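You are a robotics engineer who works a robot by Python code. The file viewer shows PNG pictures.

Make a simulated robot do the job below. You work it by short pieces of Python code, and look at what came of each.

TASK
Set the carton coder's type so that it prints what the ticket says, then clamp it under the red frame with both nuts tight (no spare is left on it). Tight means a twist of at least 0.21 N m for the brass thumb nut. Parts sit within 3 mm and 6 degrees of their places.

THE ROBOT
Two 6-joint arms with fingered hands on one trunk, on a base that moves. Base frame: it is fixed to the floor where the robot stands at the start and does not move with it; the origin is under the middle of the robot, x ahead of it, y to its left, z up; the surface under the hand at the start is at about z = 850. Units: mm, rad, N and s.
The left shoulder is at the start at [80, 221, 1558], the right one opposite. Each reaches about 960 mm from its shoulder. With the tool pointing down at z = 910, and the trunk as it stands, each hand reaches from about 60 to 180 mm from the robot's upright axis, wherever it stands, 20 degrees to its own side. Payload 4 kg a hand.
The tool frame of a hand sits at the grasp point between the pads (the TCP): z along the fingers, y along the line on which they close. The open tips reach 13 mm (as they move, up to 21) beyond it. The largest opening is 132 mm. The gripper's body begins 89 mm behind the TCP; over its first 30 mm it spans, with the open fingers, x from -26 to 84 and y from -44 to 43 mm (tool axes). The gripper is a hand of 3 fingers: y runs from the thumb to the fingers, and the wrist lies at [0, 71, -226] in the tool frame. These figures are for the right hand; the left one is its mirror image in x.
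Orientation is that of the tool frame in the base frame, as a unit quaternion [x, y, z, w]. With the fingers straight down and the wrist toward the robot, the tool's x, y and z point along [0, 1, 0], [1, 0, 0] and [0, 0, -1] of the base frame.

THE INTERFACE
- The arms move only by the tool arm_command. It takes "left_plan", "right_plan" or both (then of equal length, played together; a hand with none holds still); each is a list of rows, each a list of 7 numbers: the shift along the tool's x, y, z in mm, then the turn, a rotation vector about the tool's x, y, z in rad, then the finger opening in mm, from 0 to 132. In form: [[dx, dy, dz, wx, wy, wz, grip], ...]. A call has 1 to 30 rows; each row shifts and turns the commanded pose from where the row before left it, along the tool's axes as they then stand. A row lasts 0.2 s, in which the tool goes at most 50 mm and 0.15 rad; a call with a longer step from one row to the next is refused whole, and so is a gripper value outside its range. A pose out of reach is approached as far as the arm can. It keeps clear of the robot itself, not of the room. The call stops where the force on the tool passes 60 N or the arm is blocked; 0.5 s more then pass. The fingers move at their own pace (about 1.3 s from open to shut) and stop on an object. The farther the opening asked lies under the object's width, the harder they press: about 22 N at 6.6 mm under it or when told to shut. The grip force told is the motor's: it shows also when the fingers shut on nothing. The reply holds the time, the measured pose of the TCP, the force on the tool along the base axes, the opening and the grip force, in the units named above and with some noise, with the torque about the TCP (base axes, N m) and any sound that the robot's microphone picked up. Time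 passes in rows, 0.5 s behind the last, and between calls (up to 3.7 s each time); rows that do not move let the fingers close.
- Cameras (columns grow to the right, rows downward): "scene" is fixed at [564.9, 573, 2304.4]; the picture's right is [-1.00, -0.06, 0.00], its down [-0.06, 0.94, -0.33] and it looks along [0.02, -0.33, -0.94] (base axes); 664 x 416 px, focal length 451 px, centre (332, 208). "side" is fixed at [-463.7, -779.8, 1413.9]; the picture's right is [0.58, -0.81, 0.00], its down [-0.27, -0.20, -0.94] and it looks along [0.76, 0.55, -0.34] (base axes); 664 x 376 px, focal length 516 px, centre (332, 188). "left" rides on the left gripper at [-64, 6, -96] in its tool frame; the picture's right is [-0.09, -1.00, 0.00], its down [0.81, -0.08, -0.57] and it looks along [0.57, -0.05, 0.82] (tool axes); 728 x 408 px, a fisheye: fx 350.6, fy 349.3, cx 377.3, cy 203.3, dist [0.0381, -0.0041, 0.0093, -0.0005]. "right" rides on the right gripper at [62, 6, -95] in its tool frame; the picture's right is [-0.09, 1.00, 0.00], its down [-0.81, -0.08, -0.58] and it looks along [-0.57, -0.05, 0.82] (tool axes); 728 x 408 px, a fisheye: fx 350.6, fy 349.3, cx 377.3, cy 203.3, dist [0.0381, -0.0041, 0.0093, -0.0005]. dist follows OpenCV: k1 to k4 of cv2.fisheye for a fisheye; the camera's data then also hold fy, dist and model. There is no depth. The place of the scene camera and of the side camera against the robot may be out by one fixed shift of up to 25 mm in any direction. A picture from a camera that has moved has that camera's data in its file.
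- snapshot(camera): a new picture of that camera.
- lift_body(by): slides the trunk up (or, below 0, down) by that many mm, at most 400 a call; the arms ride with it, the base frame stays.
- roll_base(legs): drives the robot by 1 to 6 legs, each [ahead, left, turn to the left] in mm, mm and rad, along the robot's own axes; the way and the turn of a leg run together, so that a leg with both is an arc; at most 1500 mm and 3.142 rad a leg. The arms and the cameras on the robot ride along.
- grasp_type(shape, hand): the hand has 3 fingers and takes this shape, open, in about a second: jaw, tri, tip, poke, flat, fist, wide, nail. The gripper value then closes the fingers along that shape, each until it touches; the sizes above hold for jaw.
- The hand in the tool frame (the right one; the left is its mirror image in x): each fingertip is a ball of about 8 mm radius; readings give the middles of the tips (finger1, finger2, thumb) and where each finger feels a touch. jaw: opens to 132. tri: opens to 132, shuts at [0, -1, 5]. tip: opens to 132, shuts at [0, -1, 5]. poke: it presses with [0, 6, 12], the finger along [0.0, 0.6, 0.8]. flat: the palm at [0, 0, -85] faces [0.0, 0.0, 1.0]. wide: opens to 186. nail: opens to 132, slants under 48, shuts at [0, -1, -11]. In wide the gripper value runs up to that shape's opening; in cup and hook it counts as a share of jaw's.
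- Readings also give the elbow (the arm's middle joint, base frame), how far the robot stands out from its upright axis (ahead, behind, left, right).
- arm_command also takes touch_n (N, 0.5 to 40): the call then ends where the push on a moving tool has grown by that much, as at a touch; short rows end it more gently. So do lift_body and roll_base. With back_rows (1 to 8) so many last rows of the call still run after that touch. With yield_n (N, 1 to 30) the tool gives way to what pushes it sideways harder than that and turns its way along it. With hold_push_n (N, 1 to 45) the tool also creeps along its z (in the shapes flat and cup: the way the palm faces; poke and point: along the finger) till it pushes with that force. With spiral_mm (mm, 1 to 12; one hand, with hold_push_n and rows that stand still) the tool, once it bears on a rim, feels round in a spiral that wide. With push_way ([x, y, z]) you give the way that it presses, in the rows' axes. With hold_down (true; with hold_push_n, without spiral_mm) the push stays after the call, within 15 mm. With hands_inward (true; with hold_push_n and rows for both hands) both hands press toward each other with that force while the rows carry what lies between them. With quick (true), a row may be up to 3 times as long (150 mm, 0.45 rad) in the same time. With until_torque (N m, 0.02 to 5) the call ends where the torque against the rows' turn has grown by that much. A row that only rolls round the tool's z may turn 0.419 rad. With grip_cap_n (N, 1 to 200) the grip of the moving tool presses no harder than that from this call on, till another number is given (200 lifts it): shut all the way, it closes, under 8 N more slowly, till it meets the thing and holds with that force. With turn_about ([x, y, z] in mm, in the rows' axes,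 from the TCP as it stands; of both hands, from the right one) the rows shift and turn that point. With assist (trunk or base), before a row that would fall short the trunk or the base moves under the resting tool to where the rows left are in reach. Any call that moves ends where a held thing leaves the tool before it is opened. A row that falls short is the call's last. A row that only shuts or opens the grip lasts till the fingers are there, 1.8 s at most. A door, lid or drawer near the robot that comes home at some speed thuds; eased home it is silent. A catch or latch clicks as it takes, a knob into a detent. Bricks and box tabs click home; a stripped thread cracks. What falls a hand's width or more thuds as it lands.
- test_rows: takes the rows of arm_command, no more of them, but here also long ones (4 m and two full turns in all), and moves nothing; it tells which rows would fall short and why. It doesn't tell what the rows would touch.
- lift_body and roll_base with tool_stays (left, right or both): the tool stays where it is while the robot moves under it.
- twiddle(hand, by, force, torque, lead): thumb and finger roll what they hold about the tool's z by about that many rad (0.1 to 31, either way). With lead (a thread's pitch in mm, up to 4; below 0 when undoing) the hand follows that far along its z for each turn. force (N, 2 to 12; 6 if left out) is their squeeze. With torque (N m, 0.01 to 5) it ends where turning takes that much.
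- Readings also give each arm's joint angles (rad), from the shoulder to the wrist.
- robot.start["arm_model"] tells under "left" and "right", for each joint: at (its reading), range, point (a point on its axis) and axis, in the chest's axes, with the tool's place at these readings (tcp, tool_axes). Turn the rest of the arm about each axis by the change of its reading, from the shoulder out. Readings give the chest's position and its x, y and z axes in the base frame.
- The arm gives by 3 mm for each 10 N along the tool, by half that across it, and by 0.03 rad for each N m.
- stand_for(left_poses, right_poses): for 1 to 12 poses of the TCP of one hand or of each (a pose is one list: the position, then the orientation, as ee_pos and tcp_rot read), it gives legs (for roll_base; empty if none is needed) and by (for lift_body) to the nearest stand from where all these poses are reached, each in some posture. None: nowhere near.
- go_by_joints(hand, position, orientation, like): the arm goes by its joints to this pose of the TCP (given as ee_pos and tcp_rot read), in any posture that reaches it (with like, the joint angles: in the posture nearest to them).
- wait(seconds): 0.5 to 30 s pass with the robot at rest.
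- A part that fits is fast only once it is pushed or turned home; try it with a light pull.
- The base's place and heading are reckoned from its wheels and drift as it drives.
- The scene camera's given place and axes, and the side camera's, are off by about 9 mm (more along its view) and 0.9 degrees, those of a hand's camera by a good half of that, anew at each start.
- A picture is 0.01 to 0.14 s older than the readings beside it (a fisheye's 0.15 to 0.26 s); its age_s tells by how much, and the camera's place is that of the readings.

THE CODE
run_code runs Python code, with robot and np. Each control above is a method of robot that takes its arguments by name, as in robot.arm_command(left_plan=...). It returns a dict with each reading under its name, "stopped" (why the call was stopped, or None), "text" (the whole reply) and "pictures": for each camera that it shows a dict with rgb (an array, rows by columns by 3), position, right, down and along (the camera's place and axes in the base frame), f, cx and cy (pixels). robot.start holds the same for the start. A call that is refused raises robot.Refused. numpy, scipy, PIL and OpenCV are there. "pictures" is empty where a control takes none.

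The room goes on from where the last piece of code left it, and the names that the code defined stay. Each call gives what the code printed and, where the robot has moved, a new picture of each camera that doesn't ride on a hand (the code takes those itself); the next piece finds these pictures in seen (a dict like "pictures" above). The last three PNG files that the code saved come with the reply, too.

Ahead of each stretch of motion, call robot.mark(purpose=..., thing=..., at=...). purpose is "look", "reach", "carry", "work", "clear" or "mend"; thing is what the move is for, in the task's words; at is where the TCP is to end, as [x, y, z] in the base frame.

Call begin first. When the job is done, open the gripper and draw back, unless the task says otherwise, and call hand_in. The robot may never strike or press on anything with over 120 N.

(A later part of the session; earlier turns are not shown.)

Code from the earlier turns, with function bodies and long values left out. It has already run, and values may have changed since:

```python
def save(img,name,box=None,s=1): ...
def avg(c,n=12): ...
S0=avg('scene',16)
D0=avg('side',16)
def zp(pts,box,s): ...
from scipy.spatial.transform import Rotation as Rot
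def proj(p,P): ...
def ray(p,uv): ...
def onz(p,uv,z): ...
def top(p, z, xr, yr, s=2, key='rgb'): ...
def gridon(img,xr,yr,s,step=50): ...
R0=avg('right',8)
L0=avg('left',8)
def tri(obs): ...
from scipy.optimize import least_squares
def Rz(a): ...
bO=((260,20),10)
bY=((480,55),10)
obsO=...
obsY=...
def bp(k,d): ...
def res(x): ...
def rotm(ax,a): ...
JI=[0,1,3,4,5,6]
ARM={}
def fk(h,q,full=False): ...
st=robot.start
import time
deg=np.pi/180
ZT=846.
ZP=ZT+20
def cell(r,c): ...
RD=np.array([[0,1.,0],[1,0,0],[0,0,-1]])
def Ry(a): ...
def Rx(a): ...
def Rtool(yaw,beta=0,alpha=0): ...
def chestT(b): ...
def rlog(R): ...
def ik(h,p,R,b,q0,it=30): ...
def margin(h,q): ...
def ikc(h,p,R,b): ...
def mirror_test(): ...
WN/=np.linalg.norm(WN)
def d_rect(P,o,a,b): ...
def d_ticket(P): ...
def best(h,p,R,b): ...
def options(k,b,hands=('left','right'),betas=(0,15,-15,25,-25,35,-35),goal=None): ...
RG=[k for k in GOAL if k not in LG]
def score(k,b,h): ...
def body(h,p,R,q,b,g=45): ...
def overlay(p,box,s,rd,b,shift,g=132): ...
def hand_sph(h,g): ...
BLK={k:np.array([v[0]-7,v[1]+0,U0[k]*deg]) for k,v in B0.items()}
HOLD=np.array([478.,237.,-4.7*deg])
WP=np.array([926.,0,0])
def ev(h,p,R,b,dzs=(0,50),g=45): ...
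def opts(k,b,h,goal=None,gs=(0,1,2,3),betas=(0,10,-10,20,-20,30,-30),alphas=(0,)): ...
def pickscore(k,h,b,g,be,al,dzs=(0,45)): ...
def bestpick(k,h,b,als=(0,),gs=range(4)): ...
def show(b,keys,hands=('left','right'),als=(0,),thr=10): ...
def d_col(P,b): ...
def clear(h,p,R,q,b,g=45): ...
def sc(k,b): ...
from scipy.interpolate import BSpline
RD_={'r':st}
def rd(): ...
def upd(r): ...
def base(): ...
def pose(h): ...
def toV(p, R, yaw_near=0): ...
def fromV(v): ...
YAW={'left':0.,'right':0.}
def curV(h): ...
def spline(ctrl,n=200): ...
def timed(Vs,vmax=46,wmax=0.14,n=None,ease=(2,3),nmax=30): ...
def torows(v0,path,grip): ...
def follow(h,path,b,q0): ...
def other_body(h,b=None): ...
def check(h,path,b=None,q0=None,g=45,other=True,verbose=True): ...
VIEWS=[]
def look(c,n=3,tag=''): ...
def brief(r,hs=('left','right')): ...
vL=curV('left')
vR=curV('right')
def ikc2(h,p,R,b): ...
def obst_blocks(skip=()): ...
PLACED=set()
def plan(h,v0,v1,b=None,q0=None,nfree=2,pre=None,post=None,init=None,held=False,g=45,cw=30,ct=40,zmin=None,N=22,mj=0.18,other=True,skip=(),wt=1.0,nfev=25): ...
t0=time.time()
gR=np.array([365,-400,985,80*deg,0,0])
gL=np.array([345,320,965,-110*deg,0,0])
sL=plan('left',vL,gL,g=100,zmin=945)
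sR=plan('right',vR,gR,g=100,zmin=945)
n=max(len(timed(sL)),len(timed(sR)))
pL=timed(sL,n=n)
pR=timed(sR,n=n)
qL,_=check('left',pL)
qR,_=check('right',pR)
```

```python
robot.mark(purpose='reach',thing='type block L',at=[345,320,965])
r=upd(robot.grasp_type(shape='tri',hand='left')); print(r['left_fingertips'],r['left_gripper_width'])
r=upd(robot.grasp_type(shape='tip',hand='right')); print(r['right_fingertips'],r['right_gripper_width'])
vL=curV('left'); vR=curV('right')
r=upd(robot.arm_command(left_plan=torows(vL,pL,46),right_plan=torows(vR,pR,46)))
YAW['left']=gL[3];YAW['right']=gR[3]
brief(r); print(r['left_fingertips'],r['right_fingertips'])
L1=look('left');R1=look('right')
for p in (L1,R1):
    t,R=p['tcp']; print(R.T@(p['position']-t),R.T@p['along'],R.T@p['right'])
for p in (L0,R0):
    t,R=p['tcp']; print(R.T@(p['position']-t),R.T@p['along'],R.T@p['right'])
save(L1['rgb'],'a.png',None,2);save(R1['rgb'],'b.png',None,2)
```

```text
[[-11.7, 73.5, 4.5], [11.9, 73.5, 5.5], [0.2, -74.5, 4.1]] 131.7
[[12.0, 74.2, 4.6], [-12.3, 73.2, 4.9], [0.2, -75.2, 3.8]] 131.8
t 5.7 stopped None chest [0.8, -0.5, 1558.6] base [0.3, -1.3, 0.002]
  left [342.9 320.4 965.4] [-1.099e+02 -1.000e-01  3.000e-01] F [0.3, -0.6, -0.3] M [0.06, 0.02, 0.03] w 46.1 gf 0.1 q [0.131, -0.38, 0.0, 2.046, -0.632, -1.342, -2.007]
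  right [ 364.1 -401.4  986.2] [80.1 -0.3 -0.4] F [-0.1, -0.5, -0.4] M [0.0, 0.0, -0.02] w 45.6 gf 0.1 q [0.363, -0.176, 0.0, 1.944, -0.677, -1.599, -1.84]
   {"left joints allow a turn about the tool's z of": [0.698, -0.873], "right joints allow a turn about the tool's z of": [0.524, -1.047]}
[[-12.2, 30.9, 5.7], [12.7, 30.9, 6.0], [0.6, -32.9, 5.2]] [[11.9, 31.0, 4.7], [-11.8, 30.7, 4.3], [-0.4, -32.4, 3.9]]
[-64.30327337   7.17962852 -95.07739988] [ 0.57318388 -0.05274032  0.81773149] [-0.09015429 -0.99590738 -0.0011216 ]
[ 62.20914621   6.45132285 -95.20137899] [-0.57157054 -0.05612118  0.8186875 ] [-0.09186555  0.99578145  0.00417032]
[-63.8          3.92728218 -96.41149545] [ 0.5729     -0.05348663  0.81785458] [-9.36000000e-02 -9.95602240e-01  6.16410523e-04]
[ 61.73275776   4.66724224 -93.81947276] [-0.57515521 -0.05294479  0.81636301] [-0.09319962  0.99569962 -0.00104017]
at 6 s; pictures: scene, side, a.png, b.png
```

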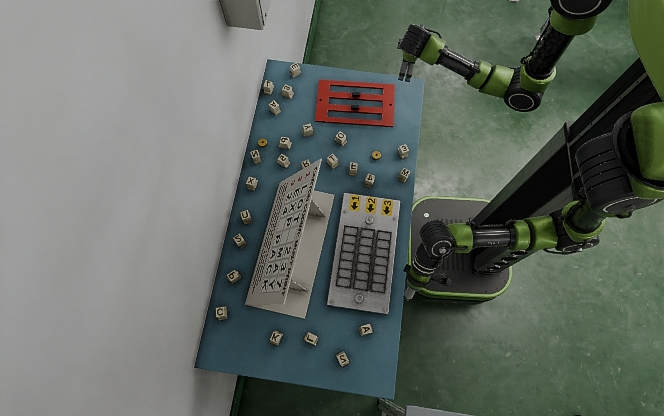

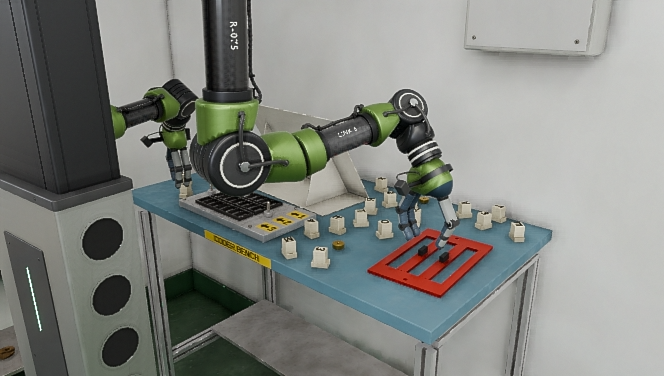

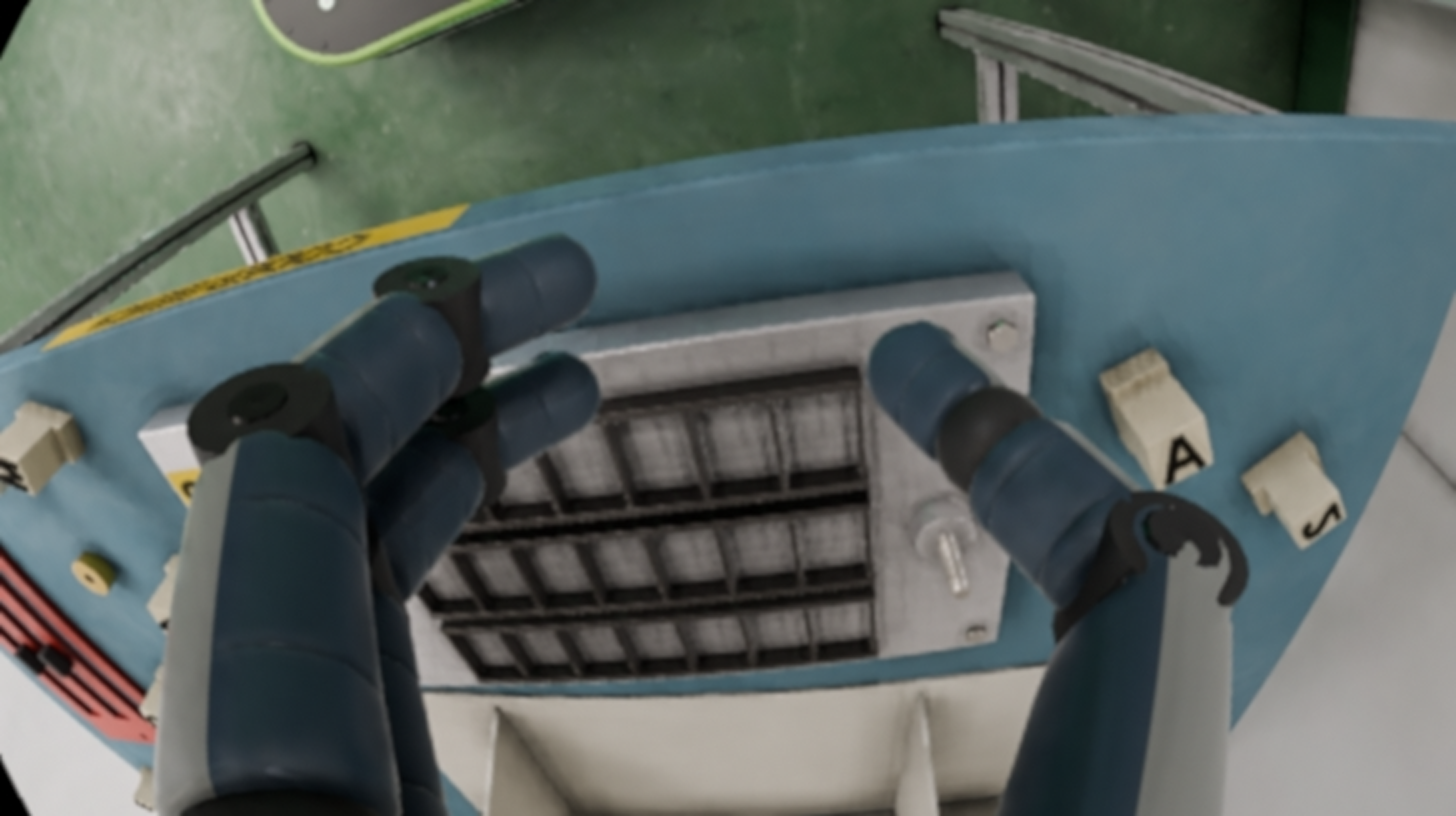

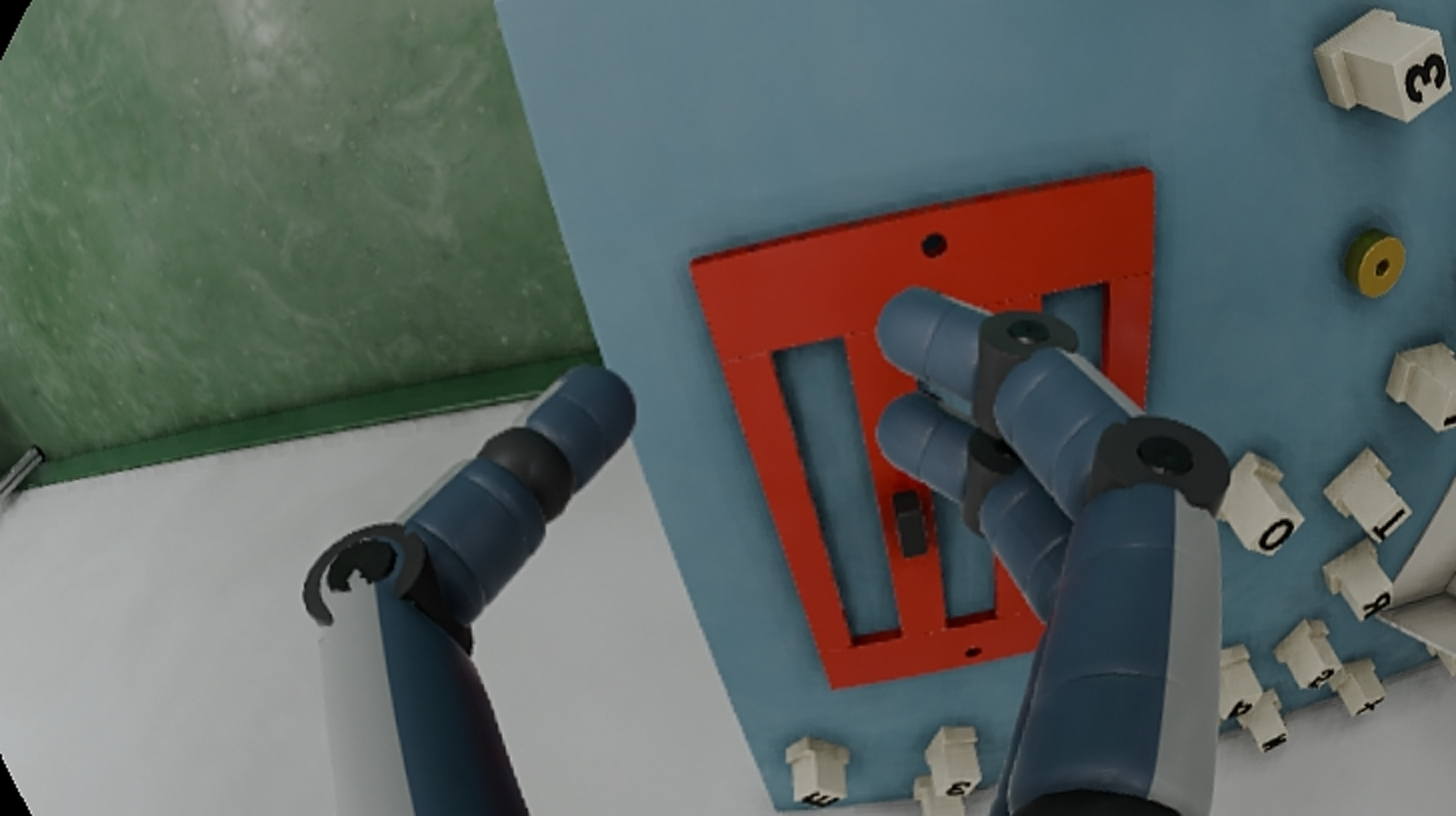

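```python
def toolcam(p):
    t,R=p['tcp']; q=dict(p); q['position']=R.T@(p['position']-t)
    for k in ('right','down','along'): q[k]=R.T@p[k]
    return q
def onx(p,uv,x):
    d=ray(p,np.array(uv,float)); return (p['position']+d*(x-p['position'][0])/d[0]).round(1)
tR=toolcam(R1); tL=toolcam(L1)
print('R tip1',onx(tR,[920/2,330/2],12),'dist',onx(tR,[1027/2,332/2],21),'mid',onx(tR,[1165/2,456/2],23),'tip2',onx(tR,[914/2,430/2],-12),'dist2',onx(tR,[995/2,455/2],-3),'thumb',onx(tR,[594/2,406/2],0),onx(tR,[527/2,472/2],0),onx(tR,[360/2,563/2],11))
print('L tip1',onx(tL,[555/2,276/2],-12),'dist',onx(tL,[427/2,277/2],-21),'mid',onx(tL,[258/2,402/2],-23),'tip2',onx(tL,[565/2,388/2],12),'thumb',onx(tL,[911/2,364/2],0),onx(tL,[985/2,436/2],0),onx(tL,[1175/2,530/2],-11))
for i in range(3):
    r=upd(robot.wait(seconds=0.5)); p=robot.snapshot(camera='left')['pictures']['left']
    print(r['time_s'],r['left_ee_pos'],r['left_tcp_rot'],p['position'],p['along'],r['left_joint angles'],r['chest position'],r['left_fingertips'][0])
save(seen['side']['rgb'],'a.png',(370,120,490,270),8)
```

```text
R tip1 [12.  25.6 -6.9] dist [ 21.   35.  -24.8] mid [ 23.   39.6 -51.5] tip2 [-12.   26.9   0.5] dist2 [ -3.   35.3 -18.6] thumb [  0.  -26.1  -2.6] [  0.  -33.5 -18.7] [ 11.  -43.7 -47.3]
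L tip1 [-12.   37.3  14.9] dist [-21.   51.4  -6.3] mid [-23.   57.3 -42.1] tip2 [12.  36.9 15.4] thumb [  0.  -27.9  14.1] [  0.  -36.7  -6.9] [-11.  -51.6 -39.7]
6.2 [343.1, 320.4, 965.3] [0.985, -0.173, 0.0, -0.003] [ 280.1  335.  1060.4] [ 0.5577 -0.1407 -0.818 ] [0.131, -0.38, 0.0, 2.046, -0.632, -1.342, -2.005] [1.3, -0.5, 1558.6] [-12.2, 30.9, 5.7]
6.7 [343.3, 320.3, 965.3] [0.985, -0.173, 0.0, -0.003] [ 280.2  335.  1060.4] [ 0.5577 -0.1406 -0.818 ] [0.131, -0.38, 0.0, 2.046, -0.632, -1.342, -2.005] [1.3, -0.5, 1558.6] [-12.2, 30.9, 5.7]
7.2 [343.3, 320.3, 965.3] [0.985, -0.173, 0.0, -0.003] [ 280.2  335.  1060.5] [ 0.5577 -0.1407 -0.818 ] [0.131, -0.38, 0.0, 2.046, -0.632, -1.342, -2.005] [1.3, -0.5, 1558.6] [-12.2, 30.9, 5.7]
at 7 s; pictures: scene, side, a.png
```

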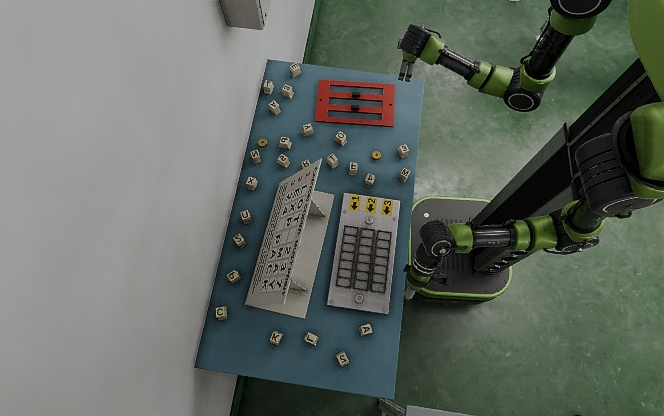

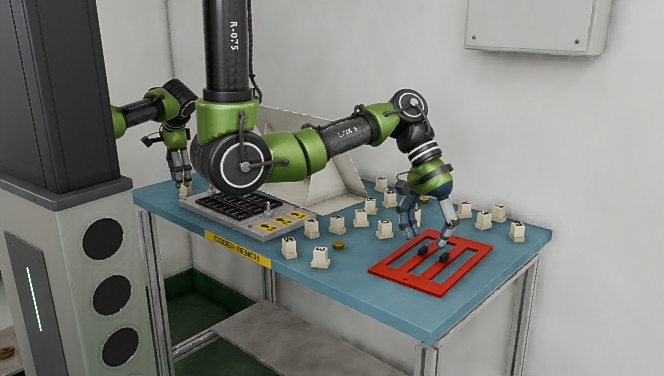

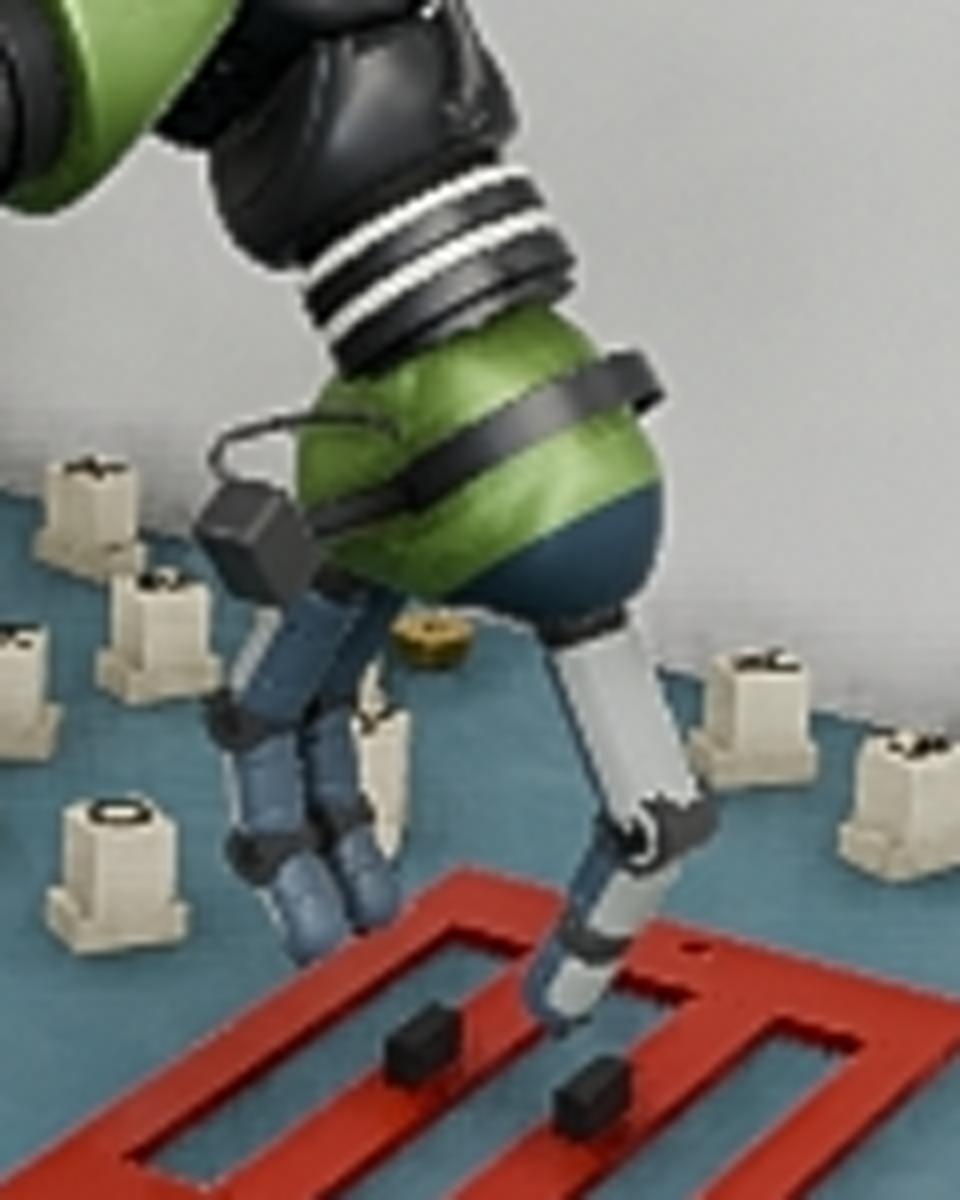

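```python
save(L1['rgb'],'a.png',(200,120,530,360),4.5)
save(L0['rgb'],'b.png',(480,0,728,170),6)
S1=avg('scene',4)
save(np.clip(S1['f32']*1.4,0,255).astype(np.uint8),'c.png',(320,185,410,320),10)
a=robot.snapshot(camera='left')['pictures']['left']['rgb'].astype(float); b_=robot.snapshot(camera='left')['pictures']['left']['rgb'].astype(float); print((a-b_).std())
```

```text
1.3559114137413038
at 7 s; pictures: a.png, b.png, c.png
```

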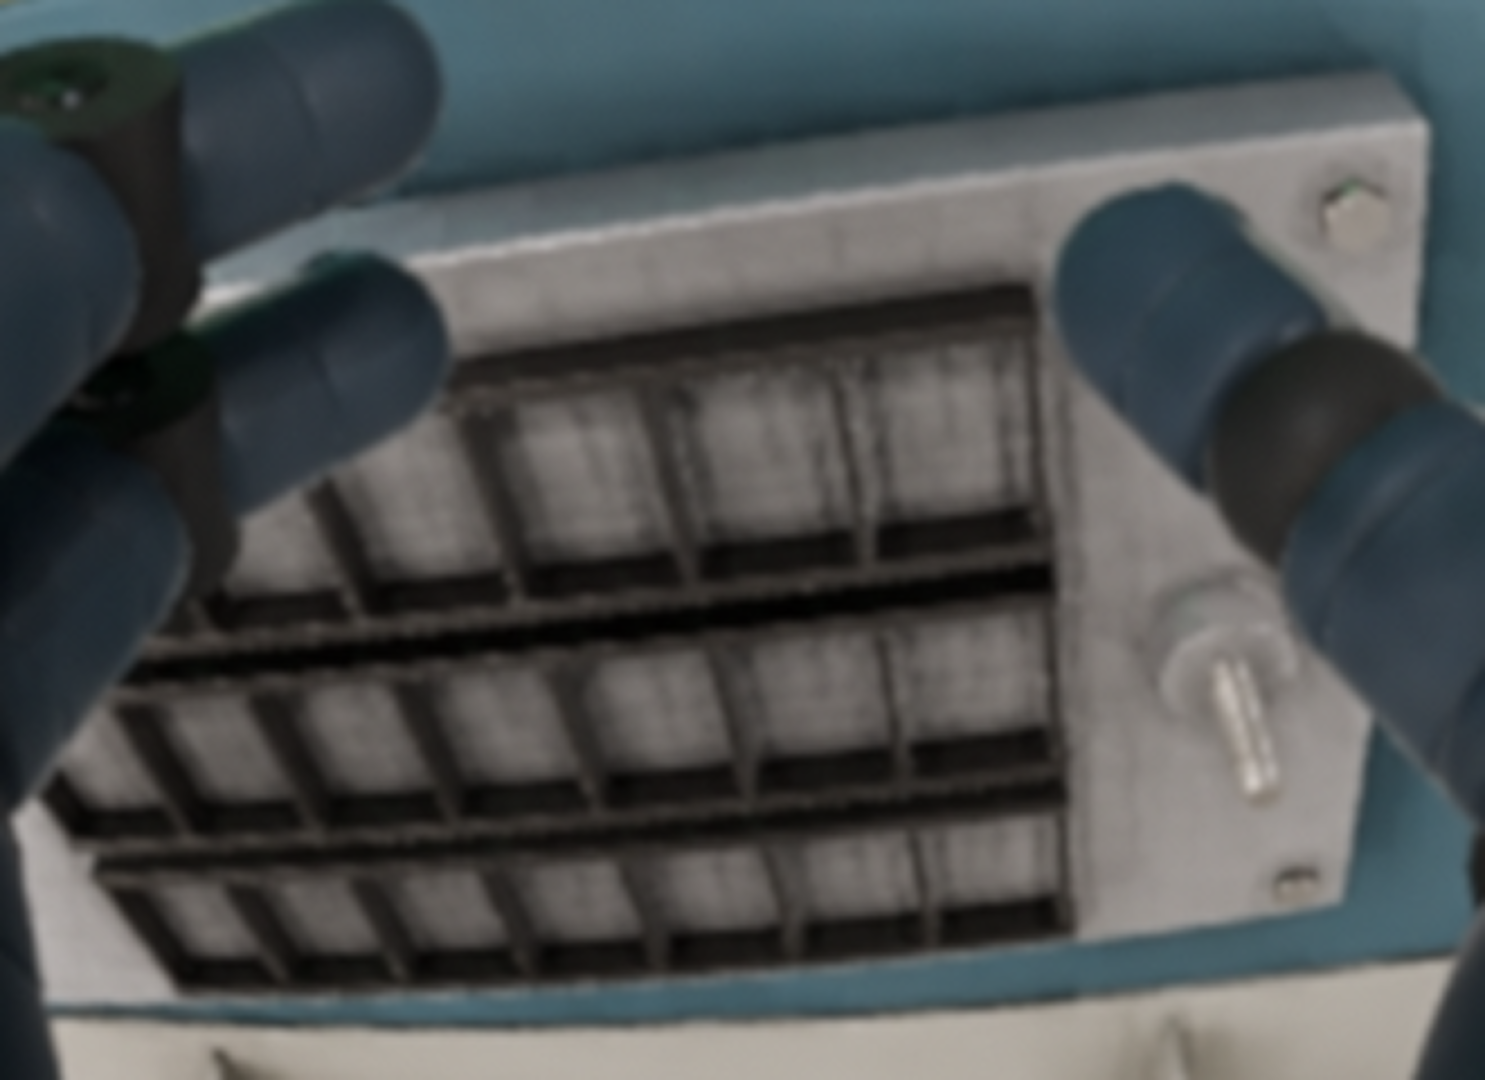

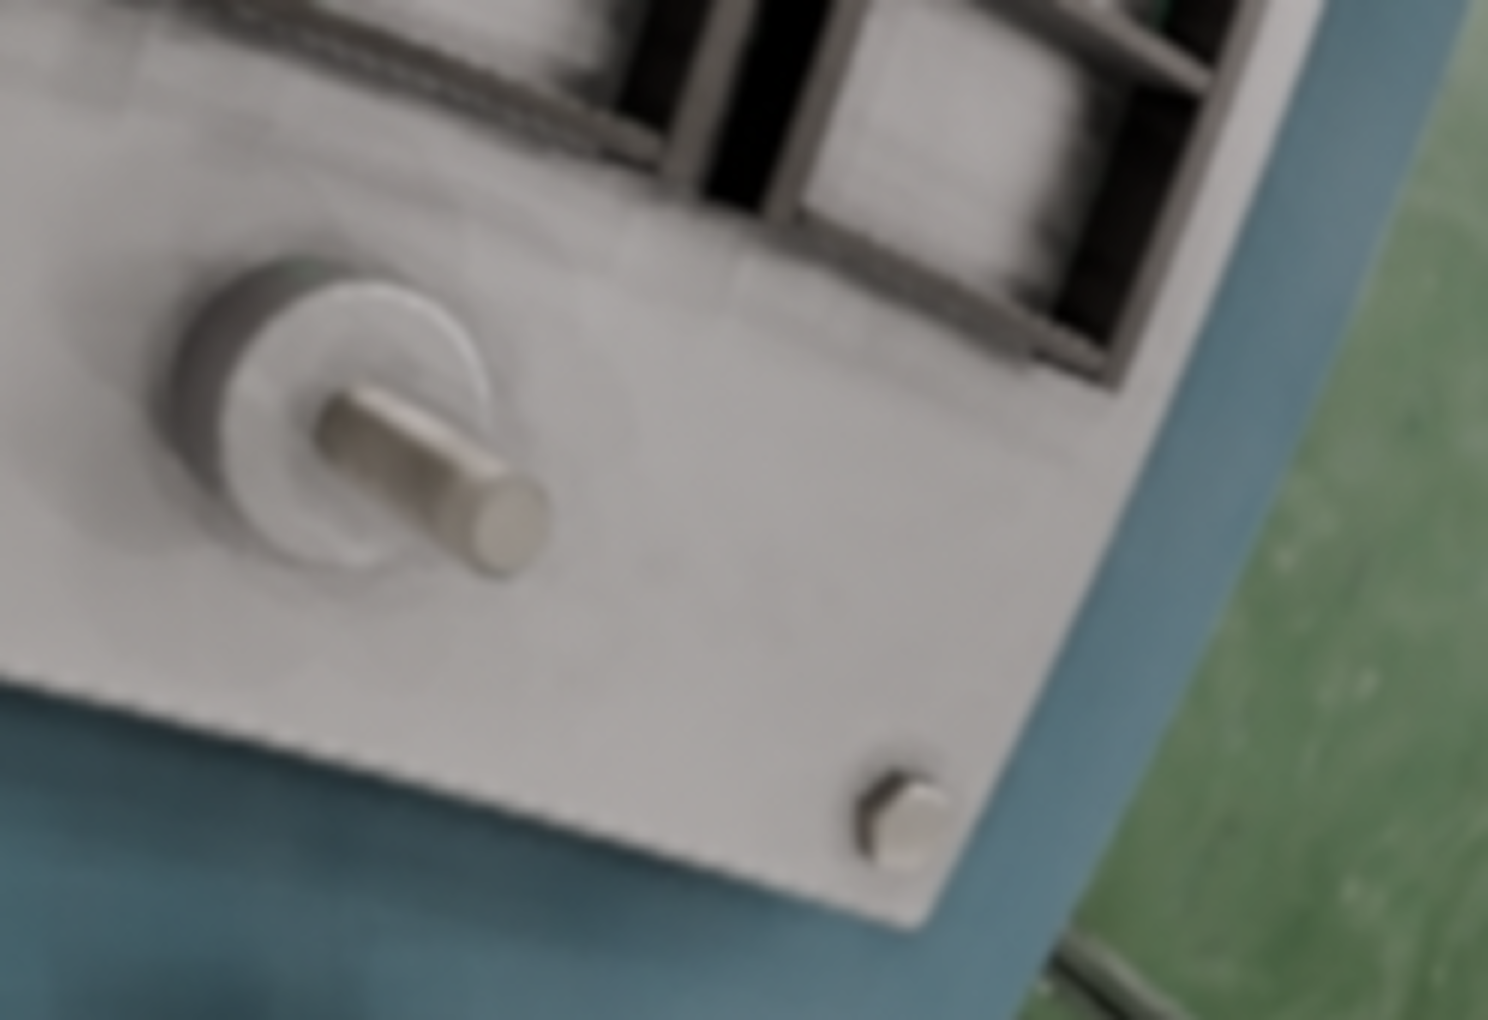

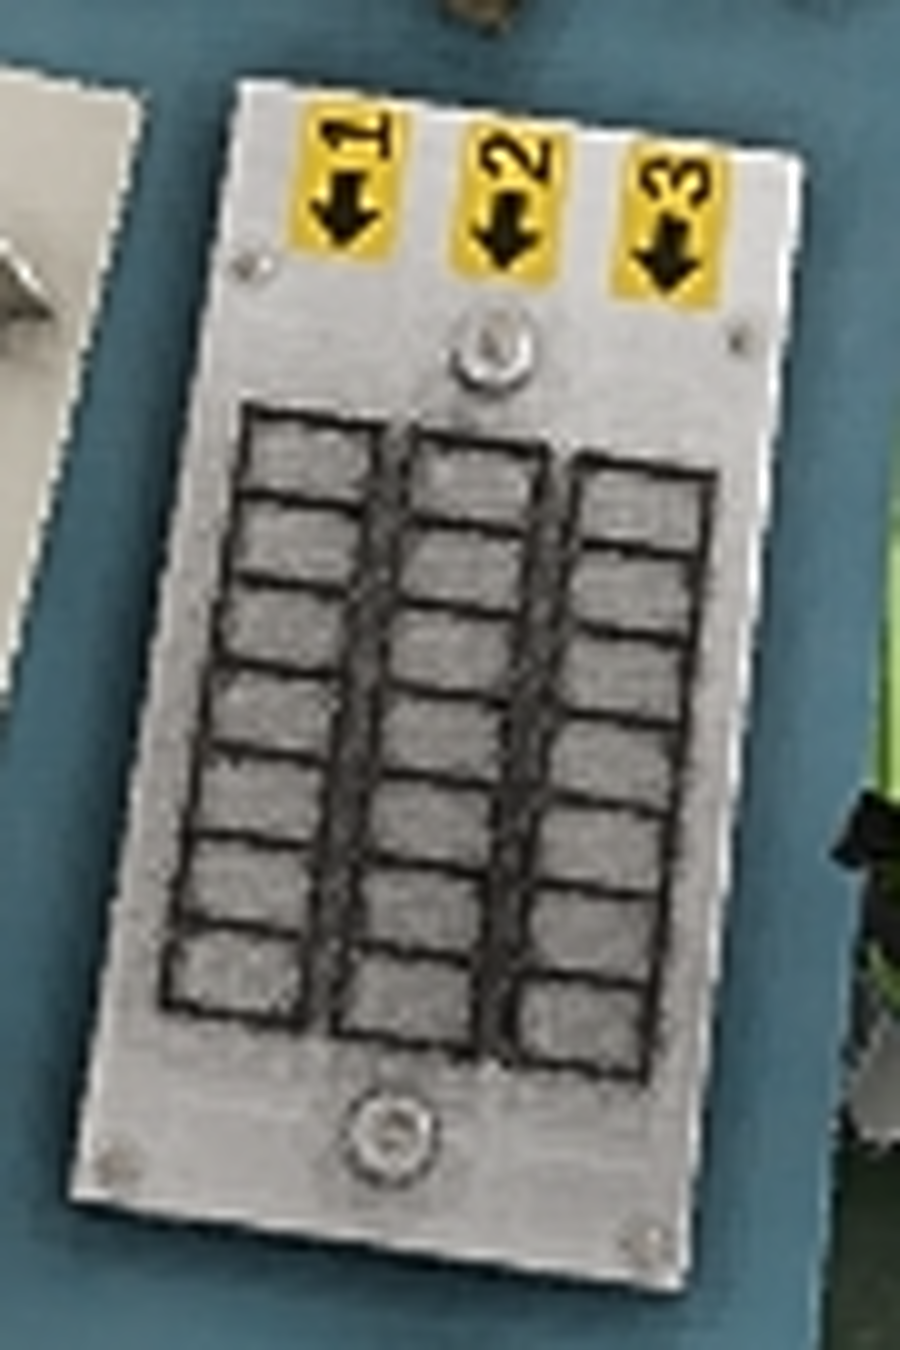

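```python
def Rm(h):
    sg=-1 if h=='right' else 1
    a=np.array([sg*0.573,-0.0533,0.8178]); a/=np.linalg.norm(a); r=np.array([-0.0926,-sg*0.9957,0]); r-=a*(r@a); r/=np.linalg.norm(r)
    return np.c_[r,np.cross(a,r),a]
MNT={'left':np.array([-64,6,-96.]),'right':np.array([62,6,-95.])}
def rv(w):
    a=np.sqrt(w[0]**2+w[1]**2+w[2]**2); return np.eye(3) if a<1e-12 else rotm(np.array(w)/a,a)
def prep(p):
    Rc=Rot.from_matrix(np.c_[p['right'],p['down'],p['along']]).as_matrix(); p['Rc']=Rc
    if p['cam'] in MNT:
        p['Rt']=Rc@Rm(p['cam']).T; p['pt']=p['position']-p['Rt']@MNT[p['cam']]
S0['cam']=S1['cam']='scene'; D0['cam']='side'
for i,p in enumerate(VIEWS): p['id']='v%d'%i; prep(p)
for p in (S0,S1,D0): prep(p)
PAR={'mleft':np.zeros(6),'mright':np.zeros(6),'mscene':np.zeros(6),'mside':np.zeros(6)}
def toolof(p,X=None):
    X=X or PAR; e=X.get(p['id'],np.zeros(6)); return p['pt']+e[:3],rv(e[3:]/300)@p['Rt']
def cam(p,X=None):
    X=X or PAR; m=X['m'+p['cam']]; q={k:p[k] for k in ('f','cx','cy','fy','dist','model','rgb','f32') if k in p}
    if p['cam'] in MNT:
        t,R=toolof(p,X); q['position']=t+R@(MNT[p['cam']]+m[:3]); Rc=R@rv(m[3:]/300)@Rm(p['cam'])
    else: q['position']=p['position']+m[:3]; Rc=rv(m[3:]/300)@p['Rc']
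    q['right'],q['down'],q['along']=Rc.T; return q
PAR.update(ZT=np.array([846.]),hold=np.array([478,237,-4.7*deg*100]),plate=np.array([95,158,215,20.]),grid=np.array([28.3,55,22,100.5,9.]),stud=np.array([130,40,10.]),bolt=np.array([84,146,4.]),
  frame=np.array([535,-338,0.]),fdim=np.array([145,88,5.]),nut1=np.array([450,-140,10.]),bdim=np.array([24,26,37,10,38.]),b_O=np.array([575,-198,-61.]),b_Y=np.array([695,-223,37.]))
def hp(X,x,y,z): h=X['hold']; return Rz(h[2]/100)@np.array([x,y,0])+[h[0],h[1],X['ZT'][0]+X['plate'][3]+z]
def fp(X,x,y,z): h=X['frame']; return Rz(h[2]/100)@np.array([x,y,0])+[h[0],h[1],X['ZT'][0]+z]
def PT(X,n):
    a=n.split(':'); k=a[0]; s=[float(t) for t in a[1:]]; pl=X['plate']; g=X['grid']
    if k=='pl': return hp(X,s[0]*pl[0],pl[1] if s[1]>0 else -pl[2],0 if s[2] else -pl[3])
    if k=='bolt': return hp(X,s[0]*X['bolt'][0],s[1]*X['bolt'][1],X['bolt'][2])
    if k=='stud': return hp(X,0,s[0]*X['stud'][0],X['stud'][1])
    if k=='col': return hp(X,0,s[0]*X['stud'][0],X['stud'][2])
    if k=='row': return hp(X,(2-s[0])*g[1]+s[1]*g[2],s[2]*g[3],g[4]*s[3])
    if k=='fr': return fp(X,s[0]*X['fdim'][0],s[1]*X['fdim'][1],X['fdim'][2])
    if k=='fh': return fp(X,s[0]*X['stud'][0],0,X['fdim'][2])
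    if k=='nut1': return X['nut1']+[0,0,X['ZT'][0]]
    if k in('O','Y'):
        q=X['b_'+k]; return Rz(q[2]/100)@bp((s[0],s[1],'TFB'[int(s[2])]),X['bdim'])+[q[0],q[1],X['ZT'][0]]
OBS=[]
def add(p,box,s,d,sig=0.6):
    for n,uv in d.items(): OBS.append((p,n,zp(uv,box,s).astype(float),sig))
add(L1,(200,120),4.5,{'pl:-1:1:1':(1430,122),'pl:-1:1:0':(1385,70),'pl:1:1:1':(1340,902),'bolt:-1:1':(1357,218),'bolt:1:1':(1299,890),'stud:1':(1261,789),'col:1':(1230,680),'row:3:-1:1:0':(1030,286),'row:1:1:1:1':(1076,936),'row:1:1:-1:1':(180,995)})
add(L1,(0,0),2,{'pl:-1:-1:1':(139,434),'nut1':(90,577)},0.9)
add(L0,(480,0),6,{'pl:-1:1:1':(915,935),'bolt:-1:1':(913,822),'stud:1':(510,527),'col:1':(357,425),'row:3:-1:1:1':(1117,395),'row:3:1:1:1':(762,222),'row:2:-1:1:1':(697,200)})
add(L0,(0,0),2,{'pl:1:1:1':(667,168),'bolt:1:1':(724,134)})
add(S1,(320,185),10,{'pl:1:-1:1':(240,80),'pl:-1:-1:1':(803,157),'pl:-1:1:1':(683,1290),'pl:1:1:1':(70,1197),'stud:-1':(493,340),'stud:1':(392,1133),'row:1:1:-1:1':(243,403),'row:3:-1:-1:1':(718,468),'row:3:-1:1:0':(648,1085),'row:1:1:1:0':(160,1013)},0.5)
add(D0,(150,90),5,{'pl:-1:-1:1':(568,728),'pl:-1:-1:0':(568,765),'pl:1:-1:1':(830,622),'pl:-1:1:1':(146,550),'pl:1:1:1':(405,472),'stud:-1':(591,560),'stud:1':(305,459),'nut1':(940,762)},0.6)
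add(D0,(330,150),6,{'fr:-1:1':(223,722),'fr:-1:-1':(660,878),'fr:1:-1':(981,580),'fr:1:1':(588,470),'fh:-1':(450,775),'fh:1':(763,529)},0.6)
add(S0,(180,40),4,{'fr:-1:1':(855,346),'fh:-1':(842,258),'nut1':(786,458),'fr:-1:-1':(860,178)},0.6)
add(R0,(0,0),2,{'fr:-1:1':(235,400),'fr:1:1':(986,346),'fr:1:-1':(938,664),'fh:1':(927,541),'nut1':(211,61)})
add(R1,(0,0),2,{'fr:-1:-1':(692,268),'fr:-1:1':(1154,175),'fr:1:-1':(832,689),'fh:-1':(934,245),'fh:1':(973,653),'nut1':(1382,267)})
for nm,o,bb in (('O',obsO,bO),('Y',obsY,bY)):
    add(R0,bb[0],bb[1],{'%s:%d:%d:%d'%(nm,k[0],k[1],'TFB'.index(k[2])):uv for k,uv in o},0.8)
TIPO=[(R1,[(920,330),(914,431),(594,406)]),(R0,[(1133,318),(1110,412),(401,426)]),(L1,[(555,276),(565,388),(911,364)]),(L0,[(326,268),(355,375),(1126,388)])]
def tipnom(p):
    t=p['tips']; g=(t[0,1]+t[1,1])/2; s=1 if p['cam']=='right' else -1
    return np.array([[12*s,g,5],[-12*s,g,5],[0,-g-1.2,4]])
def solve(free,resf,priors,loss='soft_l1',nfev=30):
    sizes=[len(PAR[k]) for k in free]; idx=np.r_[0,np.cumsum(sizes)]
    def mk(x):
        X=dict(PAR)
        for i,k in enumerate(free): X[k]=x[idx[i]:idx[i+1]]
        return X
    def f(x):
        X=mk(x); r=resf(X)
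        if loss: r=np.sign(r)*np.sqrt(2*np.log1p(r*r/2))
        return np.concatenate([r]+[(X[k]-m)/s for k,(m,s) in priors.items() if k in free])
    s=least_squares(f,np.concatenate([PAR[k] for k in free]),max_nfev=nfev,method='trf',diff_step=None)
    PAR.update({k:v.copy() for k,v in mk(s.x).items()})
    try: sd=np.sqrt(np.diag(np.linalg.inv(s.jac.T@s.jac+1e-9*np.eye(len(s.x)))))
    except: sd=np.zeros(len(s.x))
    return {k:sd[idx[i]:idx[i+1]] for i,k in enumerate(free)}
def res_pts(X):
    C={};r=[]
    for p,n,uv,sig in OBS:
        if id(p) not in C: C[id(p)]=cam(p,X)
        r.append((proj(C[id(p)],PT(X,n))-uv)/sig)
    return np.concatenate(r)
def res_tips(X):
    r=[]
    for p,uvs in TIPO:
        t,R=toolof(p,X); r.append(((proj(cam(p,X),tipnom(p)@R.T+t)-zp(uvs,(0,0),2))/1.5).ravel())
    return np.concatenate(r)
PRI={'mleft':(0,np.array([5,5,5,3,3,3.])),'mright':(0,np.array([5,5,5,3,3,3.])),'mscene':(0,np.array([15,15,20,5,5,5.])),'mside':(0,np.array([15,15,15,5,5,5.]))}
for p in VIEWS: PAR[p['id']]=np.zeros(6); PRI[p['id']]=(0,np.array([.7,.7,.7,.8,.8,.8]))
PRI['grid']=(PAR['grid'].copy(),np.array([.1,5,5,5,5]))
sd=solve(list(PAR),lambda X:np.r_[res_pts(X),res_tips(X)],PRI)
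for k in PAR: print(k,PAR[k].round(1),sd[k].round(1))
r=res_pts(PAR).reshape(-1,2); print([(o[0]['cam'],o[1],x.round(1)) for o,x in zip(OBS,r) if np.abs(x).max()>1.8]); print((res_tips(PAR)*1.5).round(1))
```

```text
mleft [ 1.5 -2.8 -3.2  2.2  2.6 -2.9] [0.6 0.6 0.6 0.9 1.  0.8]
mright [ 11.2   1.7 -11.1   1.8   2.6   1.4] [0.6 0.6 0.7 0.9 1.  0.9]
mscene [ -6.9  -7.7 -20.5   1.   -0.2  -2.1] [11.6  8.6  7.4  2.   2.5  0.7]
mside [ -1.6 -16.6  -6.6   0.7   0.9   4.2] [4.6 3.3 5.6 0.8 1.4 0.9]
ZT [851.] [1.3]
hold [477.1 237.   -9.1] [0.6 0.6 0.2]
plate [ 95.  159.8 214.1  19. ] [0.4 0.5 1.1 1. ]
grid [28.3 53.2 23.  99.6 11.1] [0.1 0.4 0.2 0.4 0.6]
stud [127.9  38.3  12. ] [0.4 0.6 0.8]
bolt [ 82.8 148.    3.7] [0.4 0.5 0.6]
frame [ 526.5 -346.4   -1.9] [0.7 0.7 0.3]
fdim [140.6  87.8   6. ] [0.4 0.4 1.5]
nut1 [ 445.7 -134.8   13.2] [0.9 0.8 1.4]
bdim [24.6 26.2 37.4 11.  38.8] [0.4 0.4 0.4 0.9 0.8]
b_O [ 572.7 -188.   -60.8] [0.8 0.8 0.8]
b_Y [ 689.6 -214.2   37. ] [1. 1. 1.]
v0 [-0.  -0.3 -0.5  0.   0.  -0.8] [0.6 0.6 0.6 0.8 0.7 0.6]
v1 [-0.3 -0.1  0.6 -0.   0.2  0.1] [0.6 0.6 0.6 0.7 0.7 0.7]
v2 [ 0.1  0.6  0.1 -0.  -0.1  1.3] [0.6 0.6 0.6 0.7 0.7 0.6]
v3 [ 0.2 -0.1 -0.2  0.   0.2 -0.3] [0.6 0.7 0.6 0.7 0.7 0.7]
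[('left', 'col:1', array([-0.7, -2.7])), ('left', 'row:2:-1:1:1', array([-0.1, -2.5])), ('scene', 'stud:-1', array([ 0.9, -2.7])), ('scene', 'stud:1', array([ 0.7, -2. ])), ('side', 'nut1', array([0. , 1.9]))]
[-0.4 -2.2  0.7  0.  -0.8  1.4 -0.1 -2.5  0.8  1.3  1.1 -1.  -0.8 -1.1
 -2.5  2.1  1.   2.2  1.6 -2.  -0.5  0.3 -4.   0.6]
at 7 s; pictures: none, as the robot has not moved
```

```python
def tcam(p):
    q=cam(p); t,R=toolof(p); q['position']=R.T@(q['position']-t)
    for k in ('right','down','along'): q[k]=R.T@q[k]
    return q
for p,d in ((R1,{21:(1027,332),23:(1165,456),-3:(995,455),0:(527,472),11:(360,563)}),(L1,{-21:(427,277),-23:(258,402),0:(985,436),-11:(1175,530)}),(R0,{21:(1180,336),23:(1222,466),0:(392,470),11:(338,580)}),(L0,{-21:(265,289),-23:(203,420),0:(1143,430),-11:(1207,543)})):
    print(p['cam'],p['open'],[onx(tcam(p),np.array(uv)/2,x) for x,uv in d.items()])
```

```text
right 45.6 [array([ 21. ,  43.7, -15.7]), array([ 23. ,  49.9, -49.5]), array([ -3. ,  41. , -15.5]), array([  0. , -40.4, -14.6]), array([ 11. , -54.4, -47. ])]
left 46.1 [array([-21. ,  43.3, -16.8]), array([-23.,  49., -50.]), array([  0. , -40.6, -14.7]), array([-11. , -54.8, -46.3])]
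right 132 [array([ 21. ,  68.7, -19.7]), array([ 23. ,  56.4, -52.4]), array([  0. , -70.1, -11.8]), array([ 11. , -56.7, -50.3])]
left 132 [array([-21. ,  66.9, -22.2]), array([-23. ,  53.9, -53.7]), array([  0. , -73.9,  -9.3]), array([-11. , -58.9, -48.5])]
at 7 s; pictures: none, as the robot has not moved
```

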